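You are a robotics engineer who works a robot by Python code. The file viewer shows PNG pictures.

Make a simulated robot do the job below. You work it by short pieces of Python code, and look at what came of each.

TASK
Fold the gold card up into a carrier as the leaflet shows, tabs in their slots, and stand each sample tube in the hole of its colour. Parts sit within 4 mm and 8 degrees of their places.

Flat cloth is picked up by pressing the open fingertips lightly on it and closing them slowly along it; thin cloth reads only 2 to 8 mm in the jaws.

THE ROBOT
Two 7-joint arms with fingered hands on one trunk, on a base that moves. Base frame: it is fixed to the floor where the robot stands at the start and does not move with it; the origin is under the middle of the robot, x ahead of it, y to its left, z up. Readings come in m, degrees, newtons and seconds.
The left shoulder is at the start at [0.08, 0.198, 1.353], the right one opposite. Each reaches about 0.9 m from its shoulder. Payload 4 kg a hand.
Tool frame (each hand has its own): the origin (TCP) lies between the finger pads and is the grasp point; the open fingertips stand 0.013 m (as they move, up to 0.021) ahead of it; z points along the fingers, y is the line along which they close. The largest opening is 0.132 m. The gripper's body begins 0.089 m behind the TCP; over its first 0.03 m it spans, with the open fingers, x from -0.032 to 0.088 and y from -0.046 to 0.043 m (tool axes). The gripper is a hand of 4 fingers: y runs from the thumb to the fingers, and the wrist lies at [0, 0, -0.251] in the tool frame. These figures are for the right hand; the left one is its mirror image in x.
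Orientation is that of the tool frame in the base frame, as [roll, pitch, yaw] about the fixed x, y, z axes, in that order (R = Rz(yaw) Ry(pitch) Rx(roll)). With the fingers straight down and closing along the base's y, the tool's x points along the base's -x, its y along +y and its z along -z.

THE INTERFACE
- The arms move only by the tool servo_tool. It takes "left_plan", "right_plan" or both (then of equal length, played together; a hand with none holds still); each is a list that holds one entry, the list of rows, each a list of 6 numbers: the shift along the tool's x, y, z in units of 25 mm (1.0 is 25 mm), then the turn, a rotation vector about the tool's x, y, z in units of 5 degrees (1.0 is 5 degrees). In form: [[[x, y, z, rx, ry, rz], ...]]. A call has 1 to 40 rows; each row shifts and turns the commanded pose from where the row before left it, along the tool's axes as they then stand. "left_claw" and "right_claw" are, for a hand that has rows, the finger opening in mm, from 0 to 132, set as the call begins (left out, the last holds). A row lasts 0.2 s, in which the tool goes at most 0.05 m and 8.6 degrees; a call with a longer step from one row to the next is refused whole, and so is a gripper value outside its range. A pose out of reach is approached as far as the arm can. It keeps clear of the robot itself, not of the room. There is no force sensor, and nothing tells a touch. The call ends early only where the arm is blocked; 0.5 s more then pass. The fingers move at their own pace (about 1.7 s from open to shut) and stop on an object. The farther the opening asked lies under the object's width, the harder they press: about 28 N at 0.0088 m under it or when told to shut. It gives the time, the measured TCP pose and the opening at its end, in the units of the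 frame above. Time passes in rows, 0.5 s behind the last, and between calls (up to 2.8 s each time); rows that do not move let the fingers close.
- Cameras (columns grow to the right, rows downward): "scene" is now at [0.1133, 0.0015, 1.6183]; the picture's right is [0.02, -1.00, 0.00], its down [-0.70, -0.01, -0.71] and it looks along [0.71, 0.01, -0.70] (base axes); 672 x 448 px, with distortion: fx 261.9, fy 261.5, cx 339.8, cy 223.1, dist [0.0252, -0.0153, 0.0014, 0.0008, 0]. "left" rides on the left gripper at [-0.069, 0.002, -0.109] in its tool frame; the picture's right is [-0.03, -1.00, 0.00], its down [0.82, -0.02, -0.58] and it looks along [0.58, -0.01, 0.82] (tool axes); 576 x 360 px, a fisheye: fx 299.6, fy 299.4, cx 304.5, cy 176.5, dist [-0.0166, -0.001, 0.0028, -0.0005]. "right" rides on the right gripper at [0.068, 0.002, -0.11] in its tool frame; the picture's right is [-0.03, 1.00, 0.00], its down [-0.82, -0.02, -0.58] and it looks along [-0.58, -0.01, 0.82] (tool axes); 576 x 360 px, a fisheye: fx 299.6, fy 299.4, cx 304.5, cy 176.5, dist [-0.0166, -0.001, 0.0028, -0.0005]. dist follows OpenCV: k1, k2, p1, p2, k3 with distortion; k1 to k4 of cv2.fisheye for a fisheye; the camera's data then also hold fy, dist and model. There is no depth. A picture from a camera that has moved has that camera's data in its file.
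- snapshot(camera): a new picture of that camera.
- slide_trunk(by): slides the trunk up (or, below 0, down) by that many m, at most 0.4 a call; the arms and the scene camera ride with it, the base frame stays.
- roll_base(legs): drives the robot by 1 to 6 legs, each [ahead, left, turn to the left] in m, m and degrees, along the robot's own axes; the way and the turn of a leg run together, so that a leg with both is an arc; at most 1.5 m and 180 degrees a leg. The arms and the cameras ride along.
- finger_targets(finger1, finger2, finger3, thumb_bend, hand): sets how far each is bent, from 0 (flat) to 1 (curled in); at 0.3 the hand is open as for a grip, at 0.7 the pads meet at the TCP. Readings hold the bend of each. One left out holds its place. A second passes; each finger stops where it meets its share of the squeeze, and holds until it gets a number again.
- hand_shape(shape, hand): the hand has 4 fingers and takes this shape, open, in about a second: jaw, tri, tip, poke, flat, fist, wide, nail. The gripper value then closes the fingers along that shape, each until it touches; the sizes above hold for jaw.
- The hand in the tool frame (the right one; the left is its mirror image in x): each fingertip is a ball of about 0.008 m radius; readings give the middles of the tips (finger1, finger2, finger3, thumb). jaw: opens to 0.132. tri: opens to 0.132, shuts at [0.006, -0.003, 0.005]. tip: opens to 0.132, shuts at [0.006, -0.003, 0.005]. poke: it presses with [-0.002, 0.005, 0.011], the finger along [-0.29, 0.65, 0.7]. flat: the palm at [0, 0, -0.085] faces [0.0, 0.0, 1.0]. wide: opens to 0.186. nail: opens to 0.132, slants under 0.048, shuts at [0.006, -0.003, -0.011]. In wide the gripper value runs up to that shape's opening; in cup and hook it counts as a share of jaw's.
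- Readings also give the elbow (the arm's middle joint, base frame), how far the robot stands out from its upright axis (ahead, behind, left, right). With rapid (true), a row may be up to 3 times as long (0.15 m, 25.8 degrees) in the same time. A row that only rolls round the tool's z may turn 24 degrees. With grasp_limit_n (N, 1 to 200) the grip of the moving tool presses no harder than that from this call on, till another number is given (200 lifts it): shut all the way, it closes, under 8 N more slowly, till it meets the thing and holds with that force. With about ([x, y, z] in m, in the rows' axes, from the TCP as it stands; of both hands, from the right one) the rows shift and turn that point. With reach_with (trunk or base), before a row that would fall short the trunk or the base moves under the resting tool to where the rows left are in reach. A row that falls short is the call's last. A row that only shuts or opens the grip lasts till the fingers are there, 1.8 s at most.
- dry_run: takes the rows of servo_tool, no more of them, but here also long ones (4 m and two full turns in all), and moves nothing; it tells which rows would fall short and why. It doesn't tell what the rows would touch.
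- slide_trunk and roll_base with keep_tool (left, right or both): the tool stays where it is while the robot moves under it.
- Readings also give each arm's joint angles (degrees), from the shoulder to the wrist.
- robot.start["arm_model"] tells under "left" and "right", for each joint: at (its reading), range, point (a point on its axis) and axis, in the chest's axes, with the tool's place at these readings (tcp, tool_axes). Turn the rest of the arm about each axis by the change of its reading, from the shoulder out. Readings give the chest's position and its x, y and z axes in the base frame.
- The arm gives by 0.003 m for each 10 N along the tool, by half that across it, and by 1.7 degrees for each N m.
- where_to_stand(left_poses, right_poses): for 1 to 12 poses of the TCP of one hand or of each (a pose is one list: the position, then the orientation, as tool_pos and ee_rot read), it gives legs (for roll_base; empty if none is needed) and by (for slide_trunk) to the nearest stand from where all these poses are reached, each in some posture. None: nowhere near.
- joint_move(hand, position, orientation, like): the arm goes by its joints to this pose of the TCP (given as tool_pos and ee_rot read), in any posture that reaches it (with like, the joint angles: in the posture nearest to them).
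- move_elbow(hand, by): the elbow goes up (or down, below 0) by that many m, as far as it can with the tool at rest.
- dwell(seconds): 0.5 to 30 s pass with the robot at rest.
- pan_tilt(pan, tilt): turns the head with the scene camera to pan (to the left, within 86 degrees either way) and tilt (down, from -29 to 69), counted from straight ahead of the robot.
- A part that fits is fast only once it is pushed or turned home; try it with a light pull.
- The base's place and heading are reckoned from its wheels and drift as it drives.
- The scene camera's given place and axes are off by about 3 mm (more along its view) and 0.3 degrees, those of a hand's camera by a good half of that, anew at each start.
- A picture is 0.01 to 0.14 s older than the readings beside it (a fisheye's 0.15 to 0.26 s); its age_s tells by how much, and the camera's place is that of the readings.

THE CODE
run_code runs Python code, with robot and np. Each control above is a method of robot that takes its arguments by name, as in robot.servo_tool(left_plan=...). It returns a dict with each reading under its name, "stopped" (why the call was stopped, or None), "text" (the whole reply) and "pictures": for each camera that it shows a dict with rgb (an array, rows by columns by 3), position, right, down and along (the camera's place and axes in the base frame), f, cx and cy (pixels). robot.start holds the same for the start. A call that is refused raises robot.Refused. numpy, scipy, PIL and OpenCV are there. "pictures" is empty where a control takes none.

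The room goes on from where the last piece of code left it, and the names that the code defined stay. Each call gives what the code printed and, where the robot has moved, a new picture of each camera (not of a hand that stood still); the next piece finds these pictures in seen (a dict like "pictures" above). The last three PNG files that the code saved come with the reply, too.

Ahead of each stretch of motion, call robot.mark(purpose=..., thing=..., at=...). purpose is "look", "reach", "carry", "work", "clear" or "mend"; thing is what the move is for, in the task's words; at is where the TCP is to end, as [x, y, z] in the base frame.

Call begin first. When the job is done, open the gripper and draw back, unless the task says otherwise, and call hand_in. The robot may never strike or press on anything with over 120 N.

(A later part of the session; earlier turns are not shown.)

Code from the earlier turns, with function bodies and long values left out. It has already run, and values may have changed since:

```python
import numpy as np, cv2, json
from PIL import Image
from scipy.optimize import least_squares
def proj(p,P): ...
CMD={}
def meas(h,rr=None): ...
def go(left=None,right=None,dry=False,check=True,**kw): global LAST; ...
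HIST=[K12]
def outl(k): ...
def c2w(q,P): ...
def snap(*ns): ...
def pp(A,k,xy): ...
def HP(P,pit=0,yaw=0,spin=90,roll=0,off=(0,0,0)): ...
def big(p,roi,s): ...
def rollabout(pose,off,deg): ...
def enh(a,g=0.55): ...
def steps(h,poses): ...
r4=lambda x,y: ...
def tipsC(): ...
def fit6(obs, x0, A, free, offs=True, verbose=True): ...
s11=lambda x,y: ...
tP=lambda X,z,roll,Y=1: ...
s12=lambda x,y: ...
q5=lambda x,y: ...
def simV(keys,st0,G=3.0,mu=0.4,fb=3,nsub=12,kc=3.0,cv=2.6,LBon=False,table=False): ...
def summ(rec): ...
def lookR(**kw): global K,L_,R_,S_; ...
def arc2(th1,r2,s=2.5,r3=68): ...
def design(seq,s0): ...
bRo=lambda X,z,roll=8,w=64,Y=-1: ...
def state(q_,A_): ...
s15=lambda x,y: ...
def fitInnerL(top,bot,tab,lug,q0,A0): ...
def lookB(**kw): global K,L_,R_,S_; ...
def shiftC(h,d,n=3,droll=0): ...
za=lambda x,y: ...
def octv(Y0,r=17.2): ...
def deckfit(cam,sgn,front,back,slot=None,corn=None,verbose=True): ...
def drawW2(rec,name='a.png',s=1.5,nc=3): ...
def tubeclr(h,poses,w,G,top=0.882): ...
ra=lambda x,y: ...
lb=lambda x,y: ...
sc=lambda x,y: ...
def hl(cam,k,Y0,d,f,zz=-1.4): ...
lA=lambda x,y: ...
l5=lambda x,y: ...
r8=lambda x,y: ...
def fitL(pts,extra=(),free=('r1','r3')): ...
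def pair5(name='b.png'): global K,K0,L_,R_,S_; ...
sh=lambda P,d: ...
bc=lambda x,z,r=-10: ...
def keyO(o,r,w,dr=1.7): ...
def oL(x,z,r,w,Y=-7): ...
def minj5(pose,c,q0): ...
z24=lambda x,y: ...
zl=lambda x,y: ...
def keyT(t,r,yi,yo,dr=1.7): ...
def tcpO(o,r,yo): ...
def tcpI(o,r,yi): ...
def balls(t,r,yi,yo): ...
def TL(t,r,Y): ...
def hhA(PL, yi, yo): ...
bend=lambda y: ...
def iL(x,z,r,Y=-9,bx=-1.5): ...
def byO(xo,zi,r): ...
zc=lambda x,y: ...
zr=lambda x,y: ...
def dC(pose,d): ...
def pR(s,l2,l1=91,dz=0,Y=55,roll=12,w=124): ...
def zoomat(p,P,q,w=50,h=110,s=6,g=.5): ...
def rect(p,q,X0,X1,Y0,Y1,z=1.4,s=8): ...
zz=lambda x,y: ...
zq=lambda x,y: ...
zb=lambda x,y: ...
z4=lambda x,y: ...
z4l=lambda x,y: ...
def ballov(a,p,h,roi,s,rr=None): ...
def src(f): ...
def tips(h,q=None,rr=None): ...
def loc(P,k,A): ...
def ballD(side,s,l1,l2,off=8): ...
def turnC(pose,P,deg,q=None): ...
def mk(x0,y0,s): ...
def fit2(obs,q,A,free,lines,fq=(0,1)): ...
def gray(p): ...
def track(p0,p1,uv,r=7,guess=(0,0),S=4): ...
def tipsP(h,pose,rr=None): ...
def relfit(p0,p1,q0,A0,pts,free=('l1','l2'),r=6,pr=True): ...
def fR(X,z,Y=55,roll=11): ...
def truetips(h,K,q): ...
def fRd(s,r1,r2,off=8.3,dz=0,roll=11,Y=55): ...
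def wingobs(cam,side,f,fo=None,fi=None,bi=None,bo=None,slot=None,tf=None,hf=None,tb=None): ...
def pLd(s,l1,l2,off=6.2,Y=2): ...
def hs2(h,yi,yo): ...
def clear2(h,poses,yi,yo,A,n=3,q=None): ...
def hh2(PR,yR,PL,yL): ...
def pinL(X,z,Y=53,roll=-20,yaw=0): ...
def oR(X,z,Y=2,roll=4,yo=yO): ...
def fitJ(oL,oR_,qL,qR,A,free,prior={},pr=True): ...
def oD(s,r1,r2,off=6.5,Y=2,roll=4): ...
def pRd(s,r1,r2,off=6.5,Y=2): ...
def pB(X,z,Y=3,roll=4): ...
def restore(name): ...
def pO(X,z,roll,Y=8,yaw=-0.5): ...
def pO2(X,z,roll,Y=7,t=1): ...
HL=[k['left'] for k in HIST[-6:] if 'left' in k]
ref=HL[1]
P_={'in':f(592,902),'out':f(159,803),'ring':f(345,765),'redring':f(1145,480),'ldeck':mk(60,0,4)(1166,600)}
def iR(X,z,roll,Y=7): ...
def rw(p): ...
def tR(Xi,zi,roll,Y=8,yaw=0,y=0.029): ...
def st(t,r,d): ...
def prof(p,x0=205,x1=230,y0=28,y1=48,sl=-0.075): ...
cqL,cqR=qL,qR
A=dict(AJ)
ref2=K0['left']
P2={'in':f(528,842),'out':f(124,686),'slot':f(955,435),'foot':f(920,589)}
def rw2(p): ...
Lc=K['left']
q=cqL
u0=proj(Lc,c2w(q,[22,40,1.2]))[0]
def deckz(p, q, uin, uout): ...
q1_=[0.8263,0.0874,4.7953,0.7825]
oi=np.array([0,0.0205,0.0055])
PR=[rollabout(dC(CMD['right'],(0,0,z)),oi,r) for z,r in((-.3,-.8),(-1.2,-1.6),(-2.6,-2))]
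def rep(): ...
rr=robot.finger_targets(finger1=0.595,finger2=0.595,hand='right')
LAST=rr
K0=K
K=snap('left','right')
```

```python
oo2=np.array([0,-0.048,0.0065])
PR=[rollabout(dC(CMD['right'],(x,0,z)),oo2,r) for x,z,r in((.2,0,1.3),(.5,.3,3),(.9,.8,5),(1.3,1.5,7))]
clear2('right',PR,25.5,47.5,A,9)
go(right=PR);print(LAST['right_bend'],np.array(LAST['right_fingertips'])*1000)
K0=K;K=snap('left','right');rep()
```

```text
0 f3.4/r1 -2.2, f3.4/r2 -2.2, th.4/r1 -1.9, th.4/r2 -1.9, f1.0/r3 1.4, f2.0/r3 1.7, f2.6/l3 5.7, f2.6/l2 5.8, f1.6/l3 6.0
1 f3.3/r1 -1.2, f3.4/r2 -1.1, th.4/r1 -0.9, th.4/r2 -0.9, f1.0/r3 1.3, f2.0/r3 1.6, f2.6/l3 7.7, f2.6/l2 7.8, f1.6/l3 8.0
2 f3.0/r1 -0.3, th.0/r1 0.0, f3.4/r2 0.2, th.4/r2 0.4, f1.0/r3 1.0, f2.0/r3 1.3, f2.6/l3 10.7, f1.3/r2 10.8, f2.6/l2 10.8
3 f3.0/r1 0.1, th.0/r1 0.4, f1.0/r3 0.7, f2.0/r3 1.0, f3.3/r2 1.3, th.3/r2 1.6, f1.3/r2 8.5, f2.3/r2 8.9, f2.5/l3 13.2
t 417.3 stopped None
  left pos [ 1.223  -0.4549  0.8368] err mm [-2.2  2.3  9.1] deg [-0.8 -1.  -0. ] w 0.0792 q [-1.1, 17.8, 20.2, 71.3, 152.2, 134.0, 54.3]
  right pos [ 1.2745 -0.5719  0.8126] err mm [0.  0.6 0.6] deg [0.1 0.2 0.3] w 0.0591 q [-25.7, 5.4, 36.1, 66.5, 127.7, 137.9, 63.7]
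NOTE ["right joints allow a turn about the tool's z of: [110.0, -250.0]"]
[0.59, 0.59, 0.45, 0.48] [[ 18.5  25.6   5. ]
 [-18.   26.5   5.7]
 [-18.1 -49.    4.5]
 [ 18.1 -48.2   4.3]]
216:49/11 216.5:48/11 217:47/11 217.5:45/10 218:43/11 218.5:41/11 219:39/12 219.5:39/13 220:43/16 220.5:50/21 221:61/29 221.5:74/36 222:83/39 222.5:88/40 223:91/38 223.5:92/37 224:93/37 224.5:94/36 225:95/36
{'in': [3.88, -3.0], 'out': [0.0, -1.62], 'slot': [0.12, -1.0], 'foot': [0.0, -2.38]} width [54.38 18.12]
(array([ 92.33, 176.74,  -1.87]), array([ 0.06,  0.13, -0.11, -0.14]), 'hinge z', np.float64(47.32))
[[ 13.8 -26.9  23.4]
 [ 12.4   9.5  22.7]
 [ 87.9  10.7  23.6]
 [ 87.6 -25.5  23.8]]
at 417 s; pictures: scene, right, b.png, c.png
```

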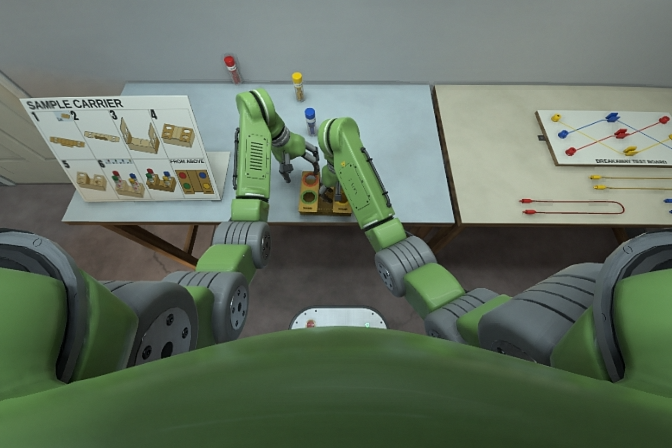

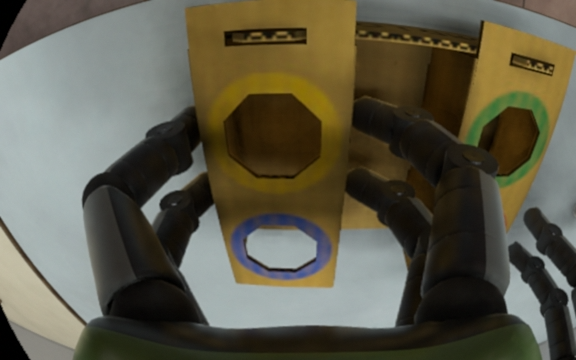

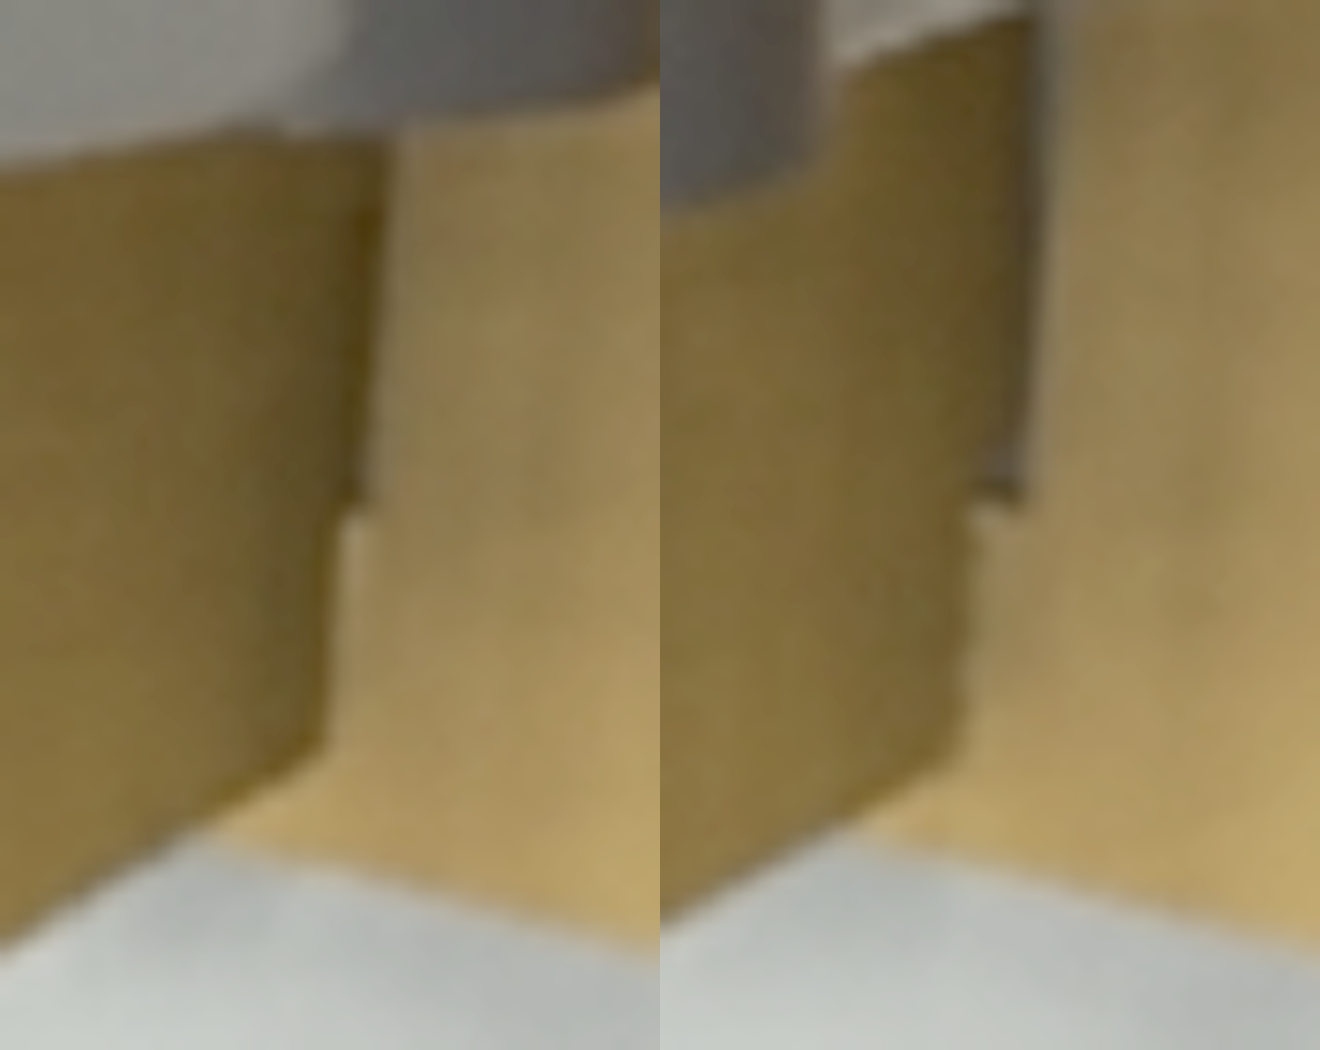

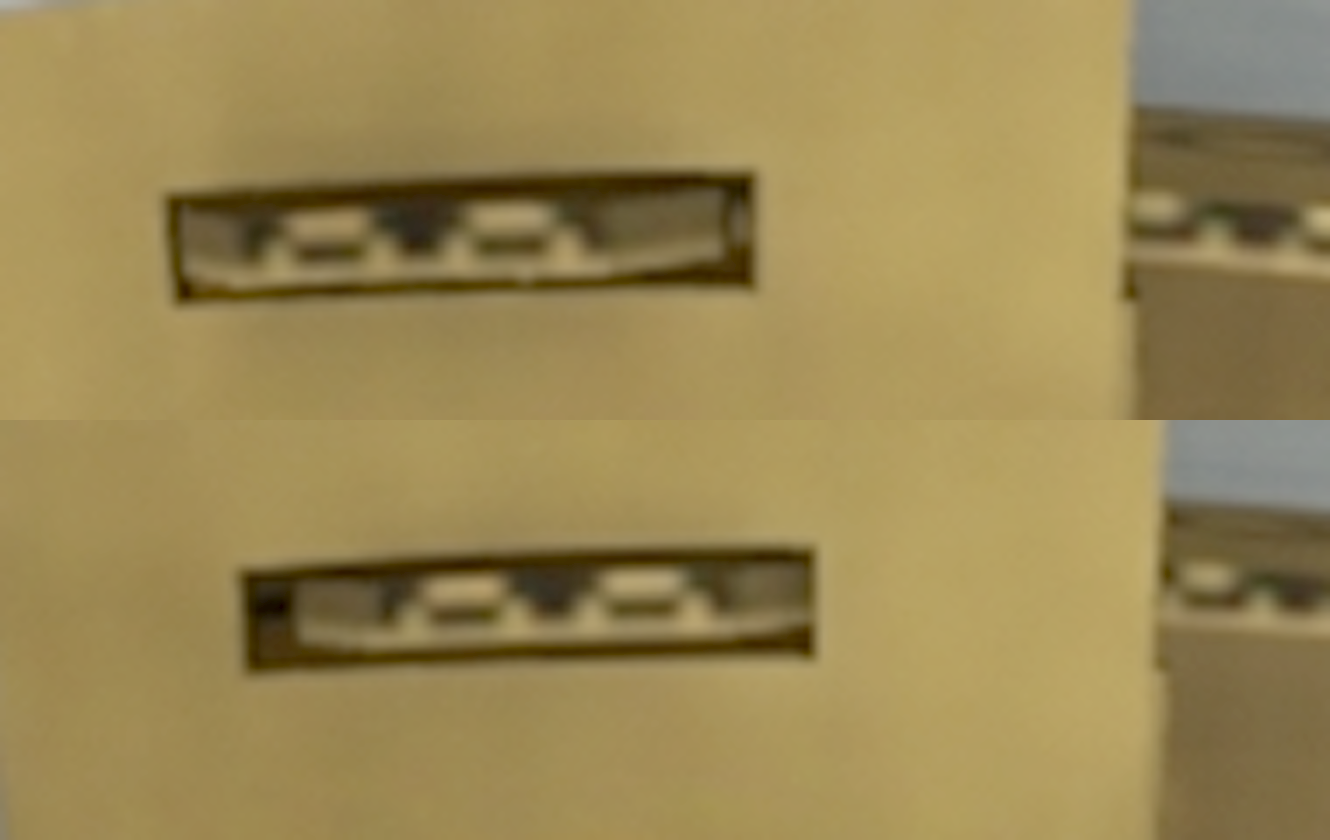

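```python
robot.mark(purpose='mend',thing='right inner wall: tabs rose, seat them again',at=dC(CMD['right'],(-1.1,0,-3))[0].tolist())
PR=[dC(CMD['right'],(x,0,z)) for x,z in((-.4,-.8),(-.8,-2),(-1.1,-3))]
go(right=PR);print(LAST['right_bend'],np.array(LAST['right_fingertips'])*1000)
K0=K;K=snap('left','right');rep()
zz=deckz(K['left'],cqL,track(ref2,K['left'],np.array(P2['in']),5)[0],track(ref2,K['left'],np.array(P2['out']),5)[0])[3]
if zz<46.4:
    rr=robot.finger_targets(finger1=0.555,finger2=0.555,hand='right');LAST=rr;print(rr['right_bend'],np.array(LAST['right_fingertips'])*1000)
    K0=K;K=snap('left','right');rep()
print(outl('e')[0].round(1).tolist())
```

```text
t 418.4 stopped None
  left pos [ 1.2232 -0.455   0.8369] err mm [-2.   2.2  9.2] deg [-0.8 -1.  -0. ] w 0.0795 q [-1.1, 17.8, 20.2, 71.3, 152.1, 134.0, 54.3]
  right pos [ 1.2731 -0.5726  0.8088] err mm [-0.4 -0.6 -0.2] deg [-0.1  0.1  0.3] w 0.0592 q [-25.9, 5.6, 35.4, 66.4, 128.1, 137.2, 64.4]
NOTE ["right joints allow a turn about the tool's z of: [110.0, -250.0]"]
[0.59, 0.59, 0.46, 0.46] [[ 18.5  25.6   5. ]
 [-18.   26.5   5.7]
 [-17.6 -47.6   4.9]
 [ 18.2 -48.1   6.1]]
216:53/13 216.5:52/12 217:50/12 217.5:49/12 218:47/12 218.5:44/12 219:42/12 219.5:41/12 220:43/14 220.5:49/19 221:60/27 221.5:74/35 222:84/39 222.5:91/41 223:94/40 223.5:97/39 224:98/39 224.5:99/39 225:100/39
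{'in': [4.12, -3.0], 'out': [0.0, -1.75], 'slot': [0.25, -0.88], 'foot': [-0.38, -1.88]} width [54.62 18.25]
(array([ 92.37, 176.75,  -1.98]), array([ 0.03,  0.05, -0.05, -0.06]), 'hinge z', np.float64(47.31))
[[ 13.4 -27.4  21. ]
 [ 11.9   9.1  20.3]
 [ 86.    9.8  21.1]
 [ 87.  -26.   19.9]]
[[0.0, -77.0], [43.0, -77.0], [43.0, -61.0], [47.0, -61.0], [50.0, -57.0], [50.0, -42.0], [47.0, -38.0], [43.0, -38.0], [43.0, 38.0], [47.0, 38.0], [50.0, 42.0], [50.0, 57.0], [47.0, 61.0], [43.0, 61.0], [43.0, 77.0], [0.0, 77.0]]
at 418 s; pictures: scene, right, b.png, c.png
```

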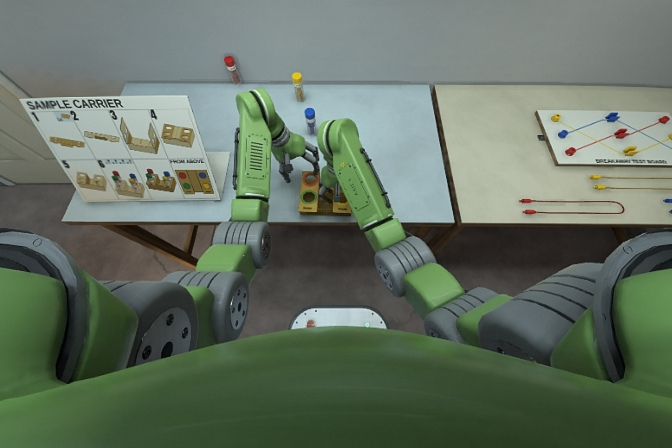

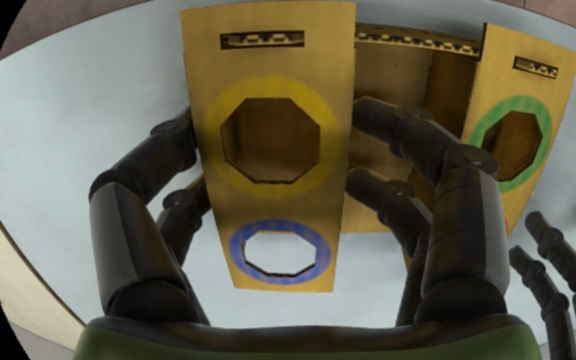

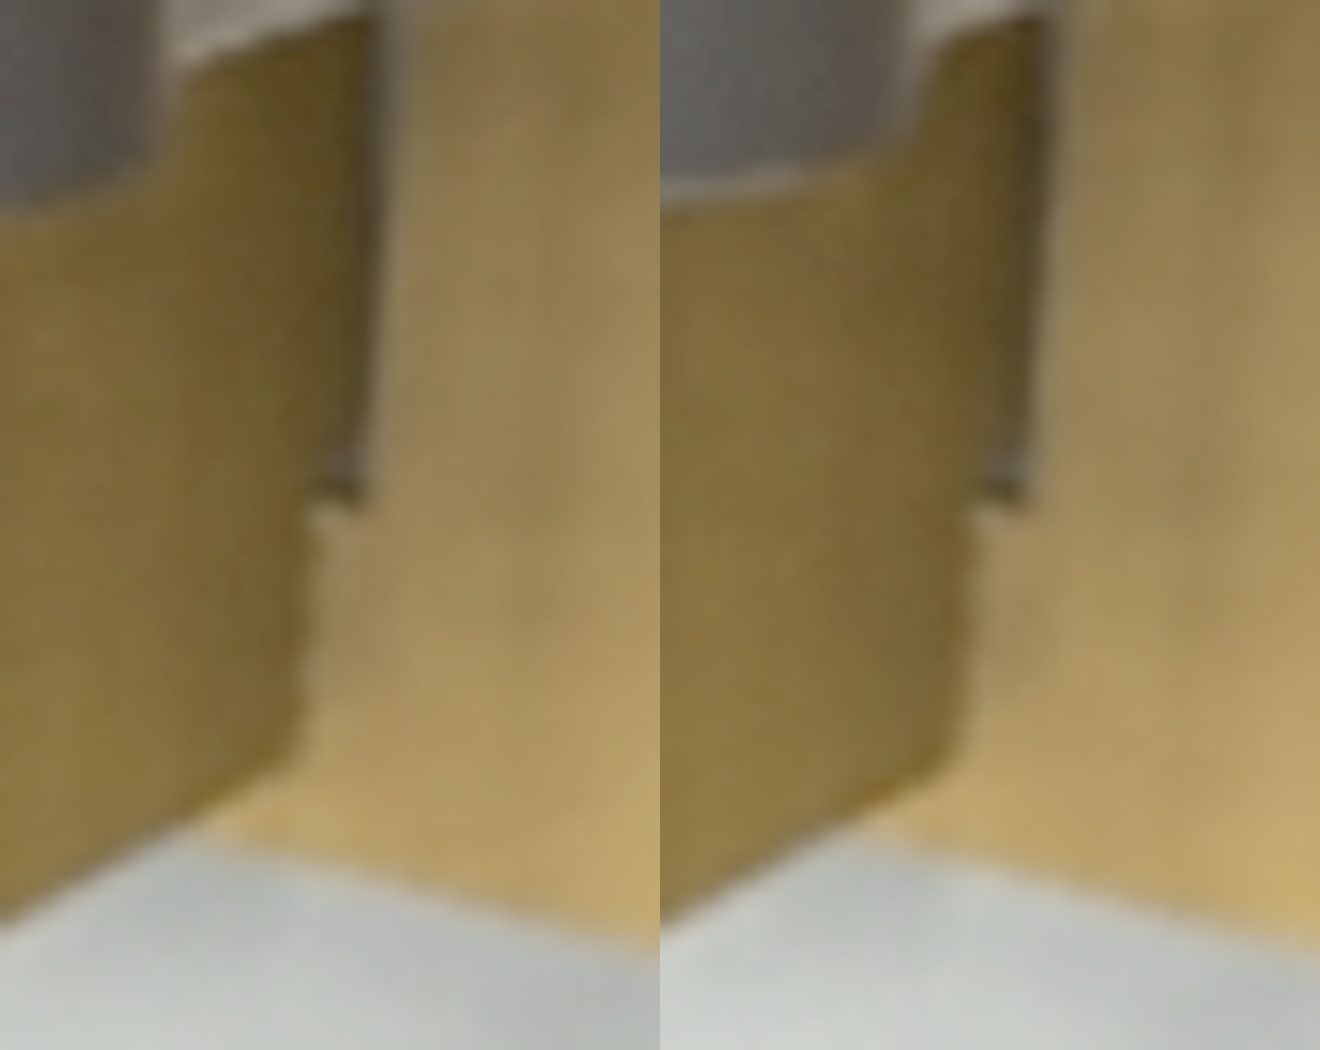

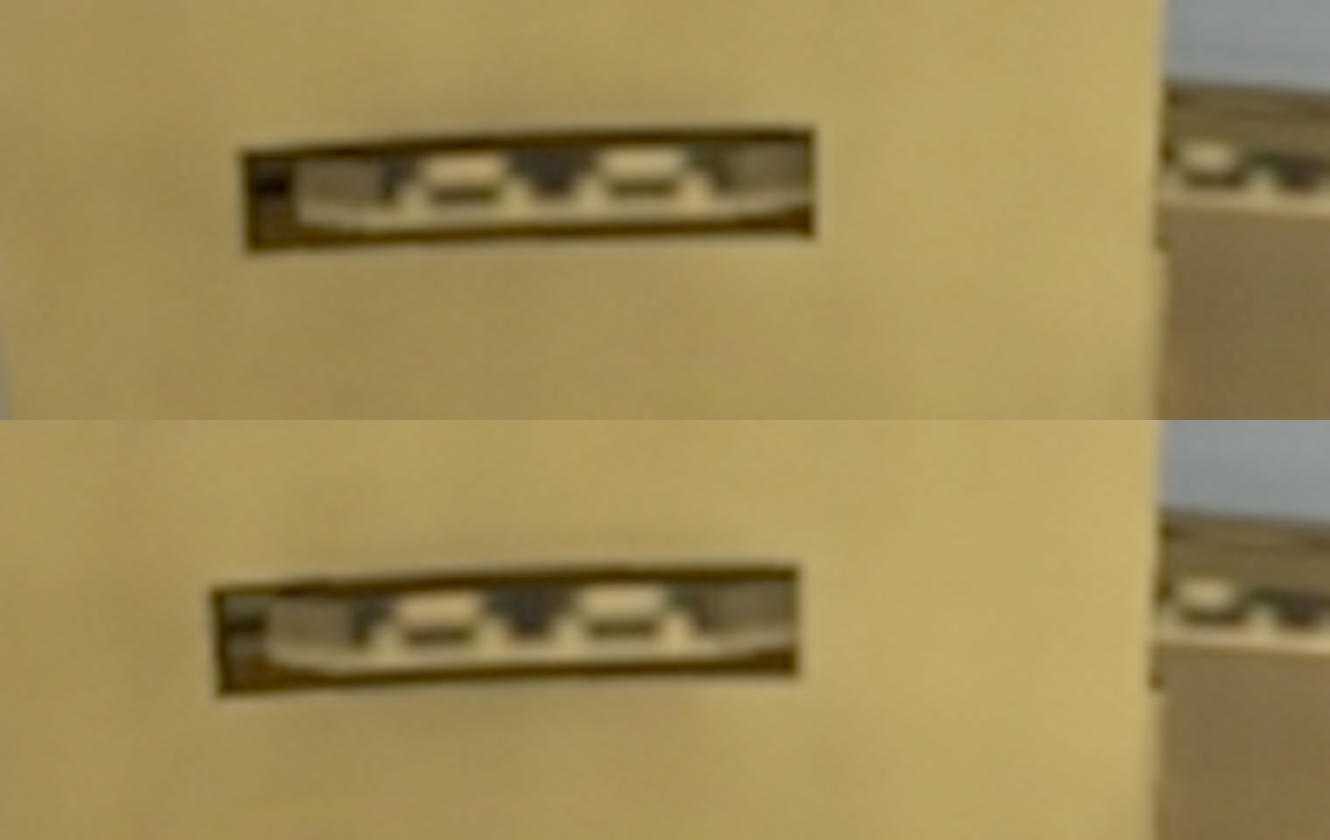

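```python
robot.mark(purpose='clear',thing='right inner wall',at=dC(CMD['right'],(-3,0,40))[0].tolist())
rr=robot.finger_targets(finger1=0.57,finger2=0.57,finger3=0.37,thumb_bend=0.37,hand='right');LAST=rr;print(rr['right_bend'],np.array(LAST['right_fingertips'])*1000)
K0=K;K=snap('left','right');rep()
```

```text
[0.56, 0.56, 0.38, 0.38] [[ 18.3  31.3   5.1]
 [-18.2  31.4   6.2]
 [-17.5 -60.4   4.4]
 [ 17.7 -65.4   5.6]]
216:48/13 216.5:46/11 217:44/10 217.5:42/10 218:40/10 218.5:38/10 219:38/12 219.5:38/14 220:43/17 220.5:51/23 221:63/30 221.5:75/37 222:83/40 222.5:88/39 223:90/38 223.5:92/36 224:93/36 224.5:94/36 225:95/36
{'in': [3.88, -3.0], 'out': [-0.12, -1.75], 'slot': [0.38, -5.25], 'foot': [0.0, -2.5]} width [54.5  18.25]
(array([ 92.23, 176.77,  -1.92]), array([ 0.02,  0.05, -0.04, -0.05]), 'hinge z', np.float64(47.29))
[[  7.1 -27.2  20.7]
 [  6.5   9.3  19.5]
 [ 98.3   9.9  21.1]
 [103.8 -25.2  20. ]]
at 420 s; pictures: scene, right, b.png, c.png
```

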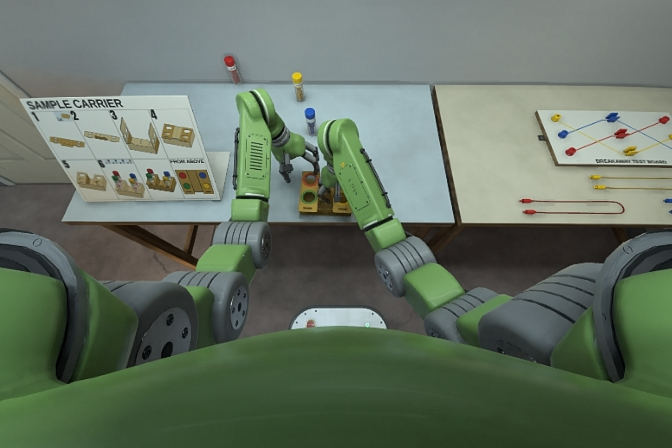

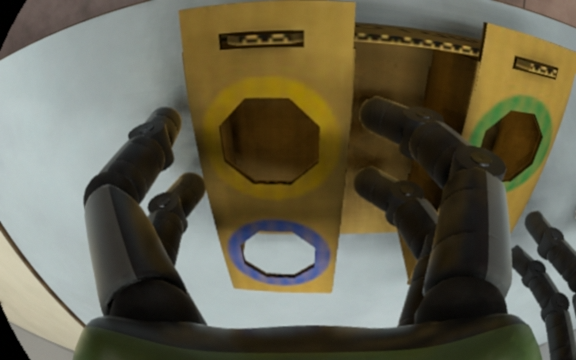

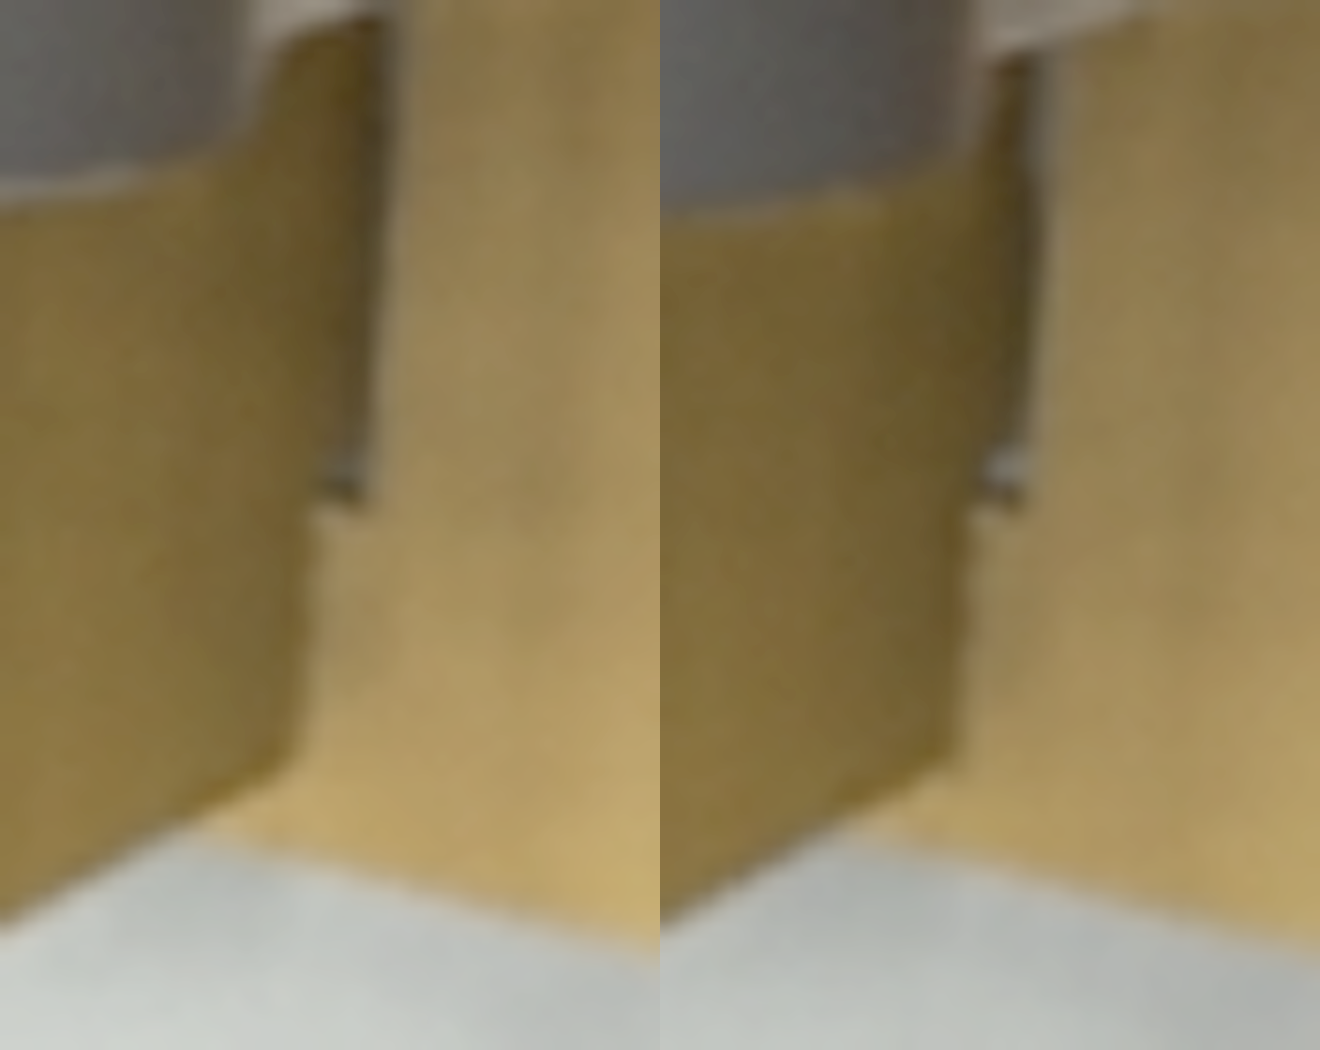

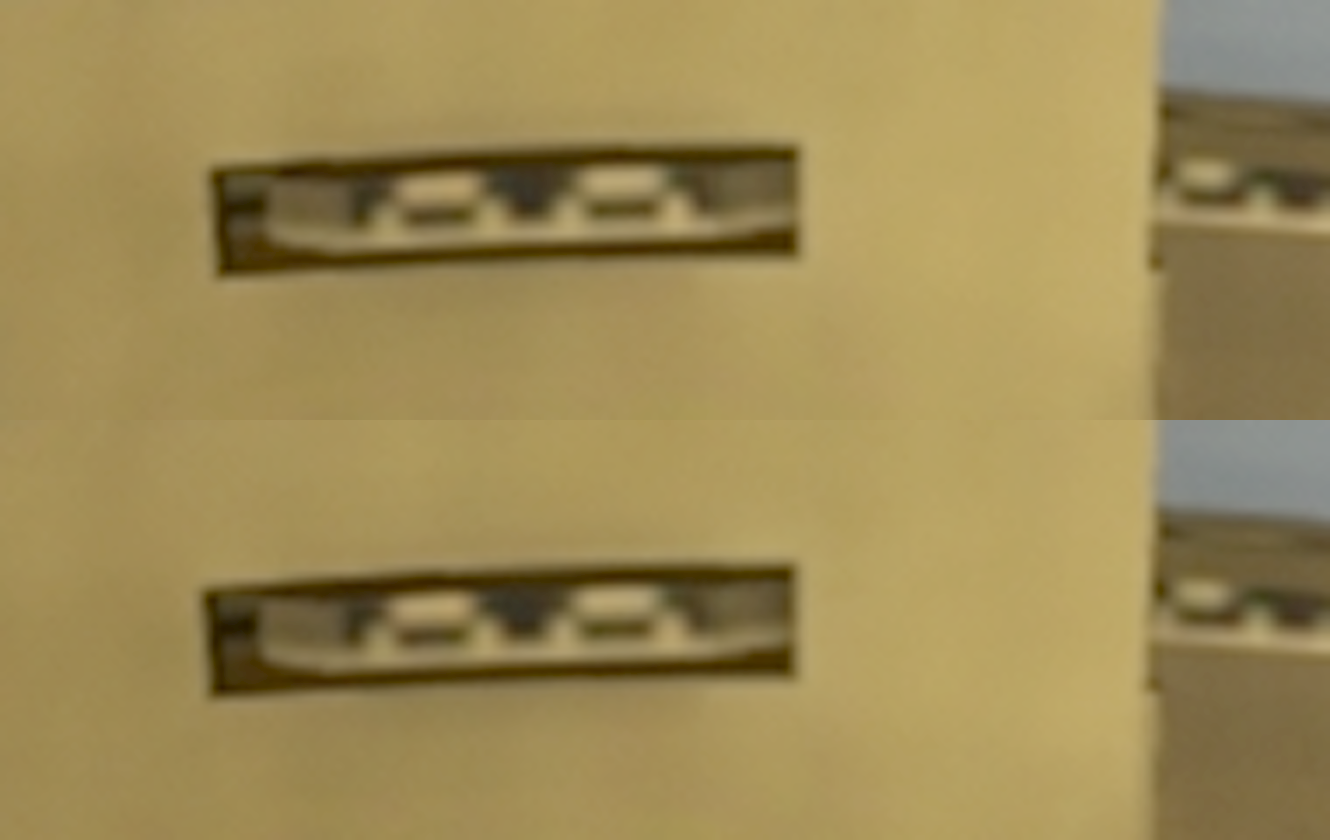

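```python
def iR(X,z,roll,Y=8): return HP(np.array([X,Y,z])-np.array([0.5,1.5,-0.5]),0,0,90,roll,off=(-0.018,0.0313,0.0055))
print(tipsP('right',CMD['right']).round(1))
ps=[iR(6,27,.5,9),iR(5,39,2),iR(6,51,3.5,7),iR(12,60,5,6),iR(23,63,7,4),iR(31,60,8,2),iR(32,55,8,2),iR(32,52,8,2),iR(32,49.5,8,2)]
steps('right',ps);clear2('right',ps,31,61,A,3);hh2(ps,(31,61),[meas('left')],(23.5,68))
robot.mark(purpose='work',thing='right deck: press the tabs home',at=ps[-1][0].tolist())
go(right=ps);print(LAST['right_bend'],np.array(LAST['right_fingertips'])*1000)
K0=K;K=snap('left','right');rep()
Image.fromarray(enh(big(K['left'],(40,0,400,200),4),0.7)).save('a.png')
```

```text
[[  6.5 -28.9  21.4]
 [  6.    7.6  20.3]
 [ 97.8   7.8  22.1]
 [103.2 -27.3  20.9]]
right mm [6, 11, 11, 10, 11, 9, 5, 3, 2] deg [0.8, 1.5, 1.5, 1.5, 2.0, 1.0, 0.0, 0.0, 0.0]
0 f2.0/r3 8.2, f1.0/r3 8.3, th.3/r2 9.3
1 f1.0/r3 9.4, f2.0/r3 9.5, f3.2/r1 9.9
2 f2.0/r2 9.4, f2.0/r3 9.4, f1.0/r3 9.5
3 f2.0/r2 9.8, f2.0/r3 9.8, f1.0/r3 9.8
4 f1.0/r2 8.8, f1.0/r3 8.8, f2.0/r3 8.8
5 f2.0/r2 6.1, f1.0/r2 6.1, f2.0/r3 7.6
6 f2.0/r2 1.1, f1.0/r2 1.1, f2.0/r3 4.0
7 f2.0/r2 -1.9, f1.0/r2 -1.8, f2.0/r3 1.9
8 f2.0/r2 -4.4, f1.0/r2 -4.3, f2.0/r3 0.6
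0:f2.8/f1.4 34 | 1:f2.8/f1.5 35 | 2:f2.8/f1.7 36 | 3:f2.8/f1.8 41 | 4:f2.8/f1.8 51 | 5:f2.8/f1.8 58 | 6:f2.8/f1.8 59 | 7:f2.8/f1.7 59 | 8:f2.8/f1.7 59
t 422.0 stopped None
  left pos [ 1.2229 -0.455   0.8369] err mm [-2.3  2.2  9.2] deg [-0.7 -1.   0.1] w 0.0794 q [-1.1, 17.9, 20.1, 71.2, 152.2, 133.7, 54.5]
  right pos [ 1.2922 -0.5891  0.8361] err mm [-0.6  1.2  2.5] deg [0.5 0.5 0.3] w 0.0833 q [-18.7, -1.4, 40.3, 74.3, 133.5, 141.8, 57.7]
NOTE ["right joints allow a turn about the tool's z of: [120.0, -240.0]"]
[0.56, 0.56, 0.37, 0.38] [[ 18.3  31.3   5.1]
 [-17.6  31.5   4.4]
 [-18.  -63.1   5.3]
 [ 17.3 -67.2   4.6]]
216:54/12 216.5:53/12 217:51/11 217.5:49/10 218:47/9 218.5:45/8 219:44/7 219.5:44/6 220:50/9 220.5:59/16 221:74/26 221.5:89/37 222:98/43 222.5:104/45 223:106/45 223.5:108/44 224:110/44 224.5:111/45 225:113/45
{'in': [8.0, -3.75], 'out': [1.25, -1.62], 'slot': [0.25, -1.38], 'foot': [1.75, -3.12]} width [57.25 17.38]
(array([ 94.39, 178.36,  -2.08]), array([ 0.05,  0.1 , -0.09, -0.12]), 'hinge z', np.float64(45.7))
[[ 30.9 -34.6  52. ]
 [ 30.6   1.3  52.9]
 [124.    2.3  37.7]
 [128.4 -32.9  37.6]]
at 422 s; pictures: scene, right, b.png, c.png, a.png
```

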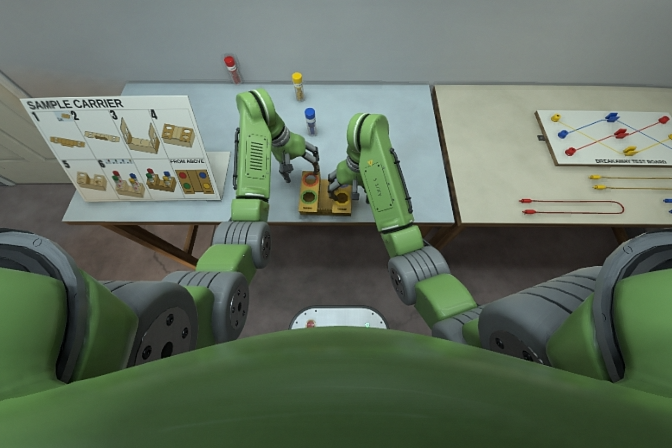

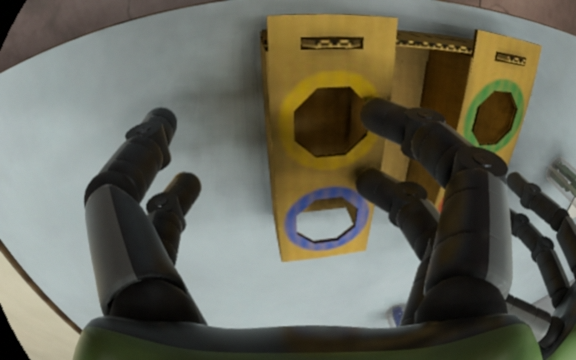

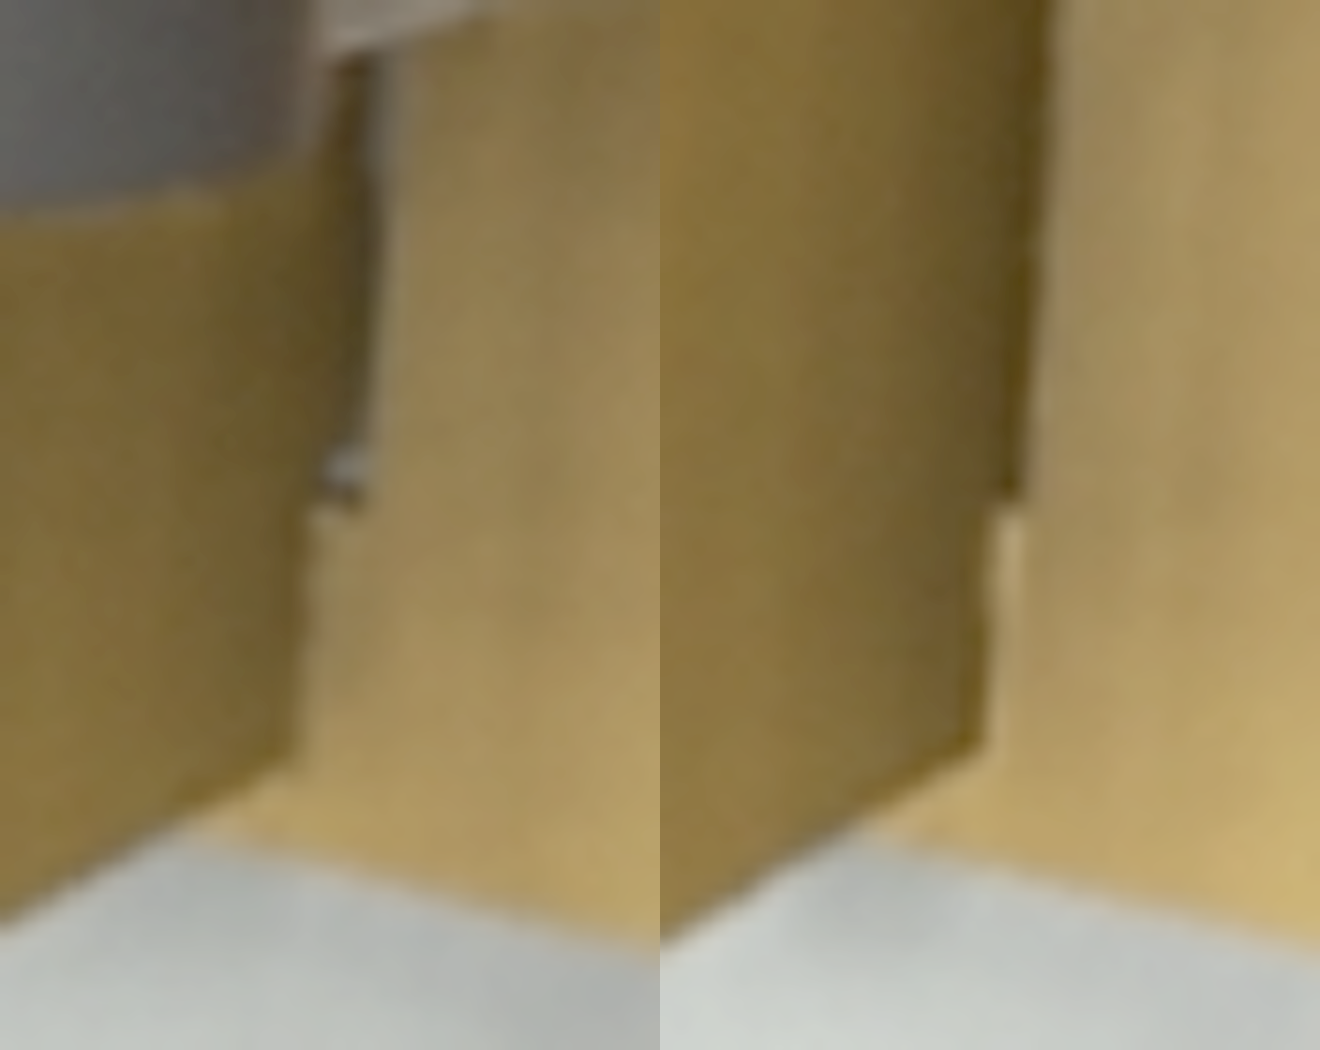

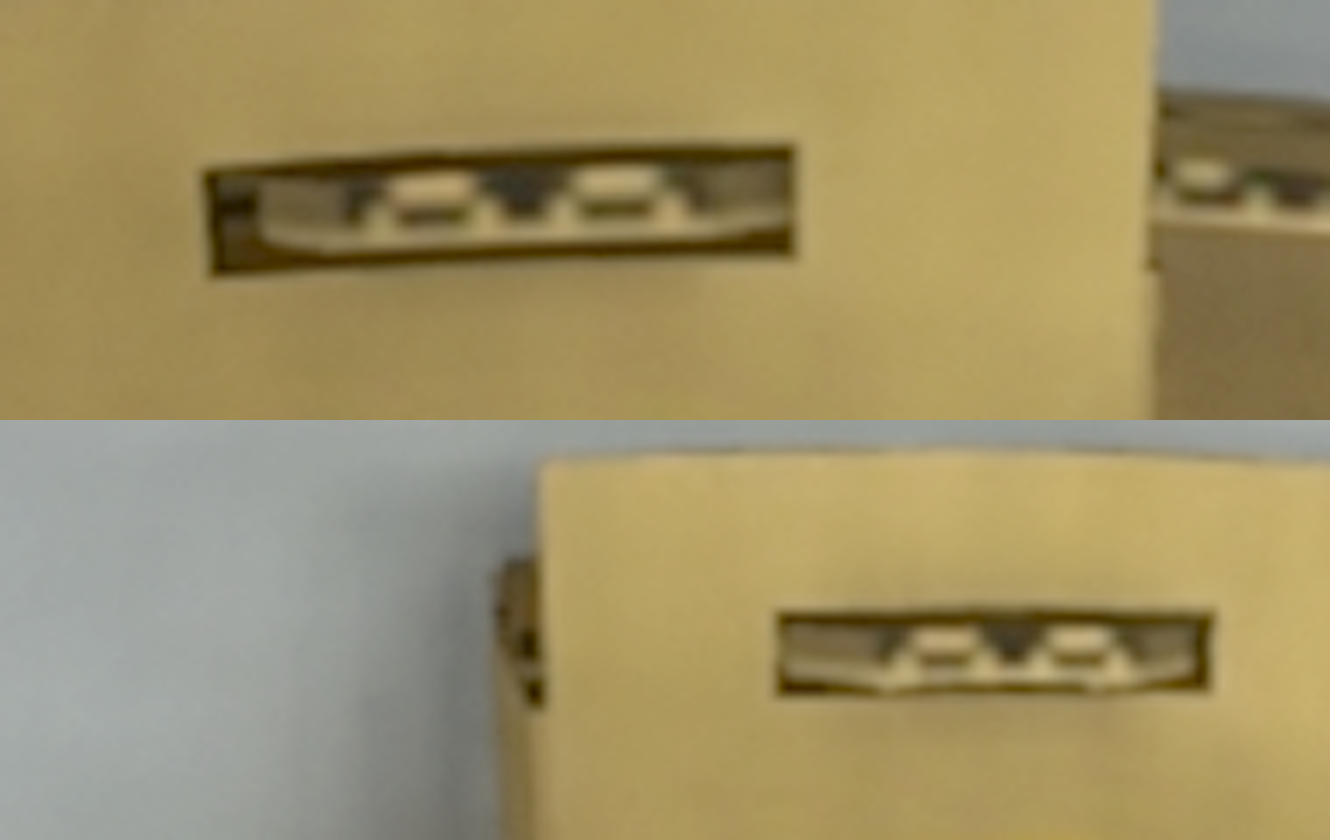

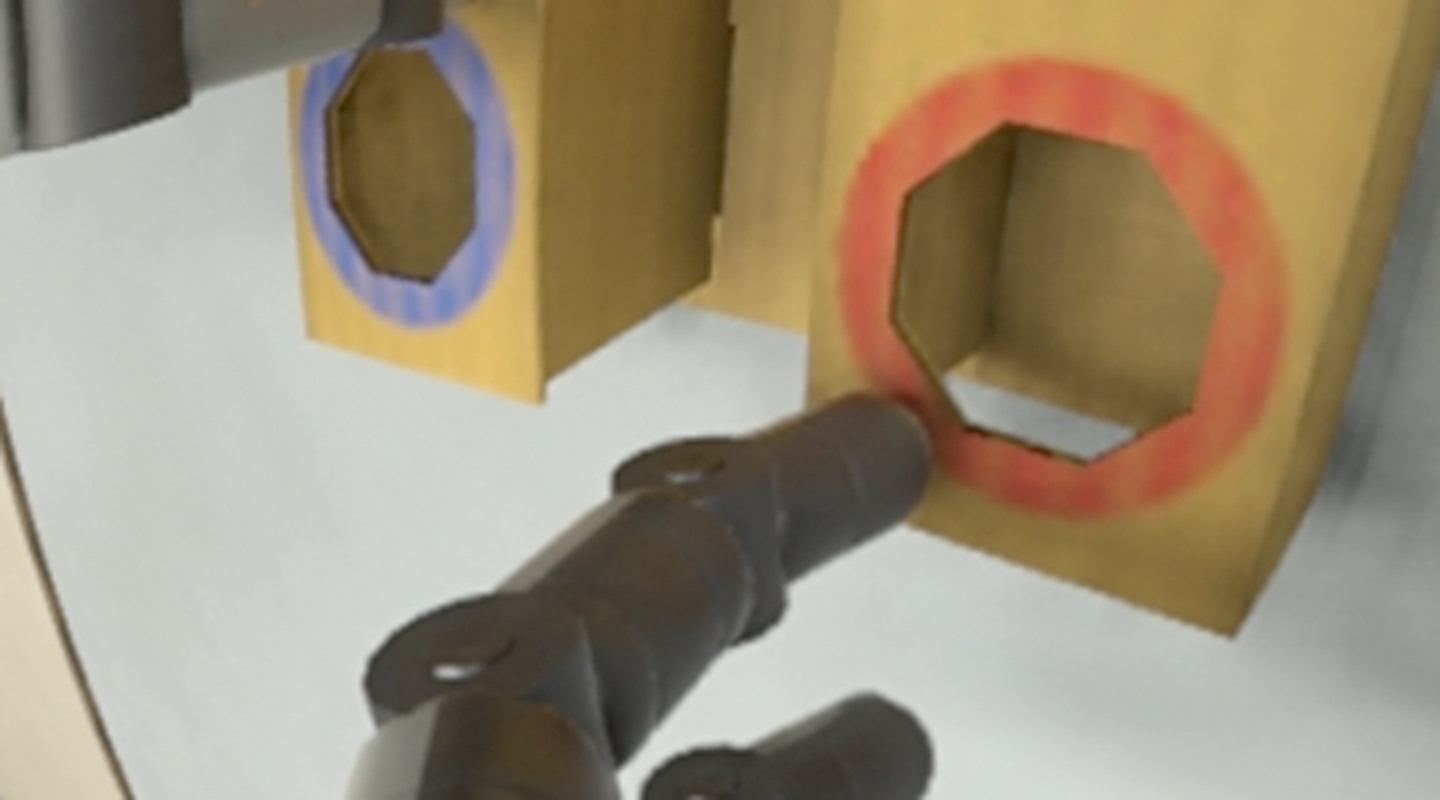

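```python
cq=cqR;R0=CMD['right']
PR=[dC(R0,d) for d in((0,0,0),(1.5,0,0),(3,0,0),(3.5,0,1.5),(4,0,4),(4.5,0,9),(6,0,18),(8,0,28))]
cq=cqL;L0=CMD['left']
PL=[dC(L0,d) for d in((-1.2,0,3.5),(-2.8,0,5),(-4,0,5.5),(-5,0,7.5),(-6,0,10.5),(-7,0,16),(-9,0,25),(-11,0,35))]
robot.mark(purpose='clear',thing='both decks of the carrier',at=PR[-1][0].tolist())
go(left=PL,right=PR);print(LAST['right_bend'],LAST['left_bend'])
K0=K;K=snap()
Image.fromarray(enh(big(K['left'],(40,0,440,220),3.5),0.7)).save('a.png');Image.fromarray(enh(big(K['right'],(240,0,576,280),4),0.7)).save('b.png');Image.fromarray(big(K['scene'],(290,155,370,225),12)).save('c.png')
```

```text
t 424.8 stopped None
  left pos [ 1.2138 -0.4498  0.8624] err mm [-1.6  2.3 -0.3] deg [-0.3  0.1  0. ] w 0.071 q [-0.2, 16.8, 24.8, 71.9, 145.8, 142.0, 48.9]
  right pos [ 1.2999 -0.5924  0.8627] err mm [-0.   1.7  1.1] deg [0.3 0.3 0.3] w 0.0815 q [-18.1, -3.8, 46.9, 73.2, 127.4, 149.1, 51.6]
NOTE ["left joints allow a turn about the tool's z of: [230.0, -120.0]", "right joints allow a turn about the tool's z of: [130.0, -240.0]"]
[0.56, 0.57, 0.37, 0.39] [0.64, 0.61, 0.33, 0.35]
at 425 s; pictures: scene, right, left, a.png, b.png, c.png
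```

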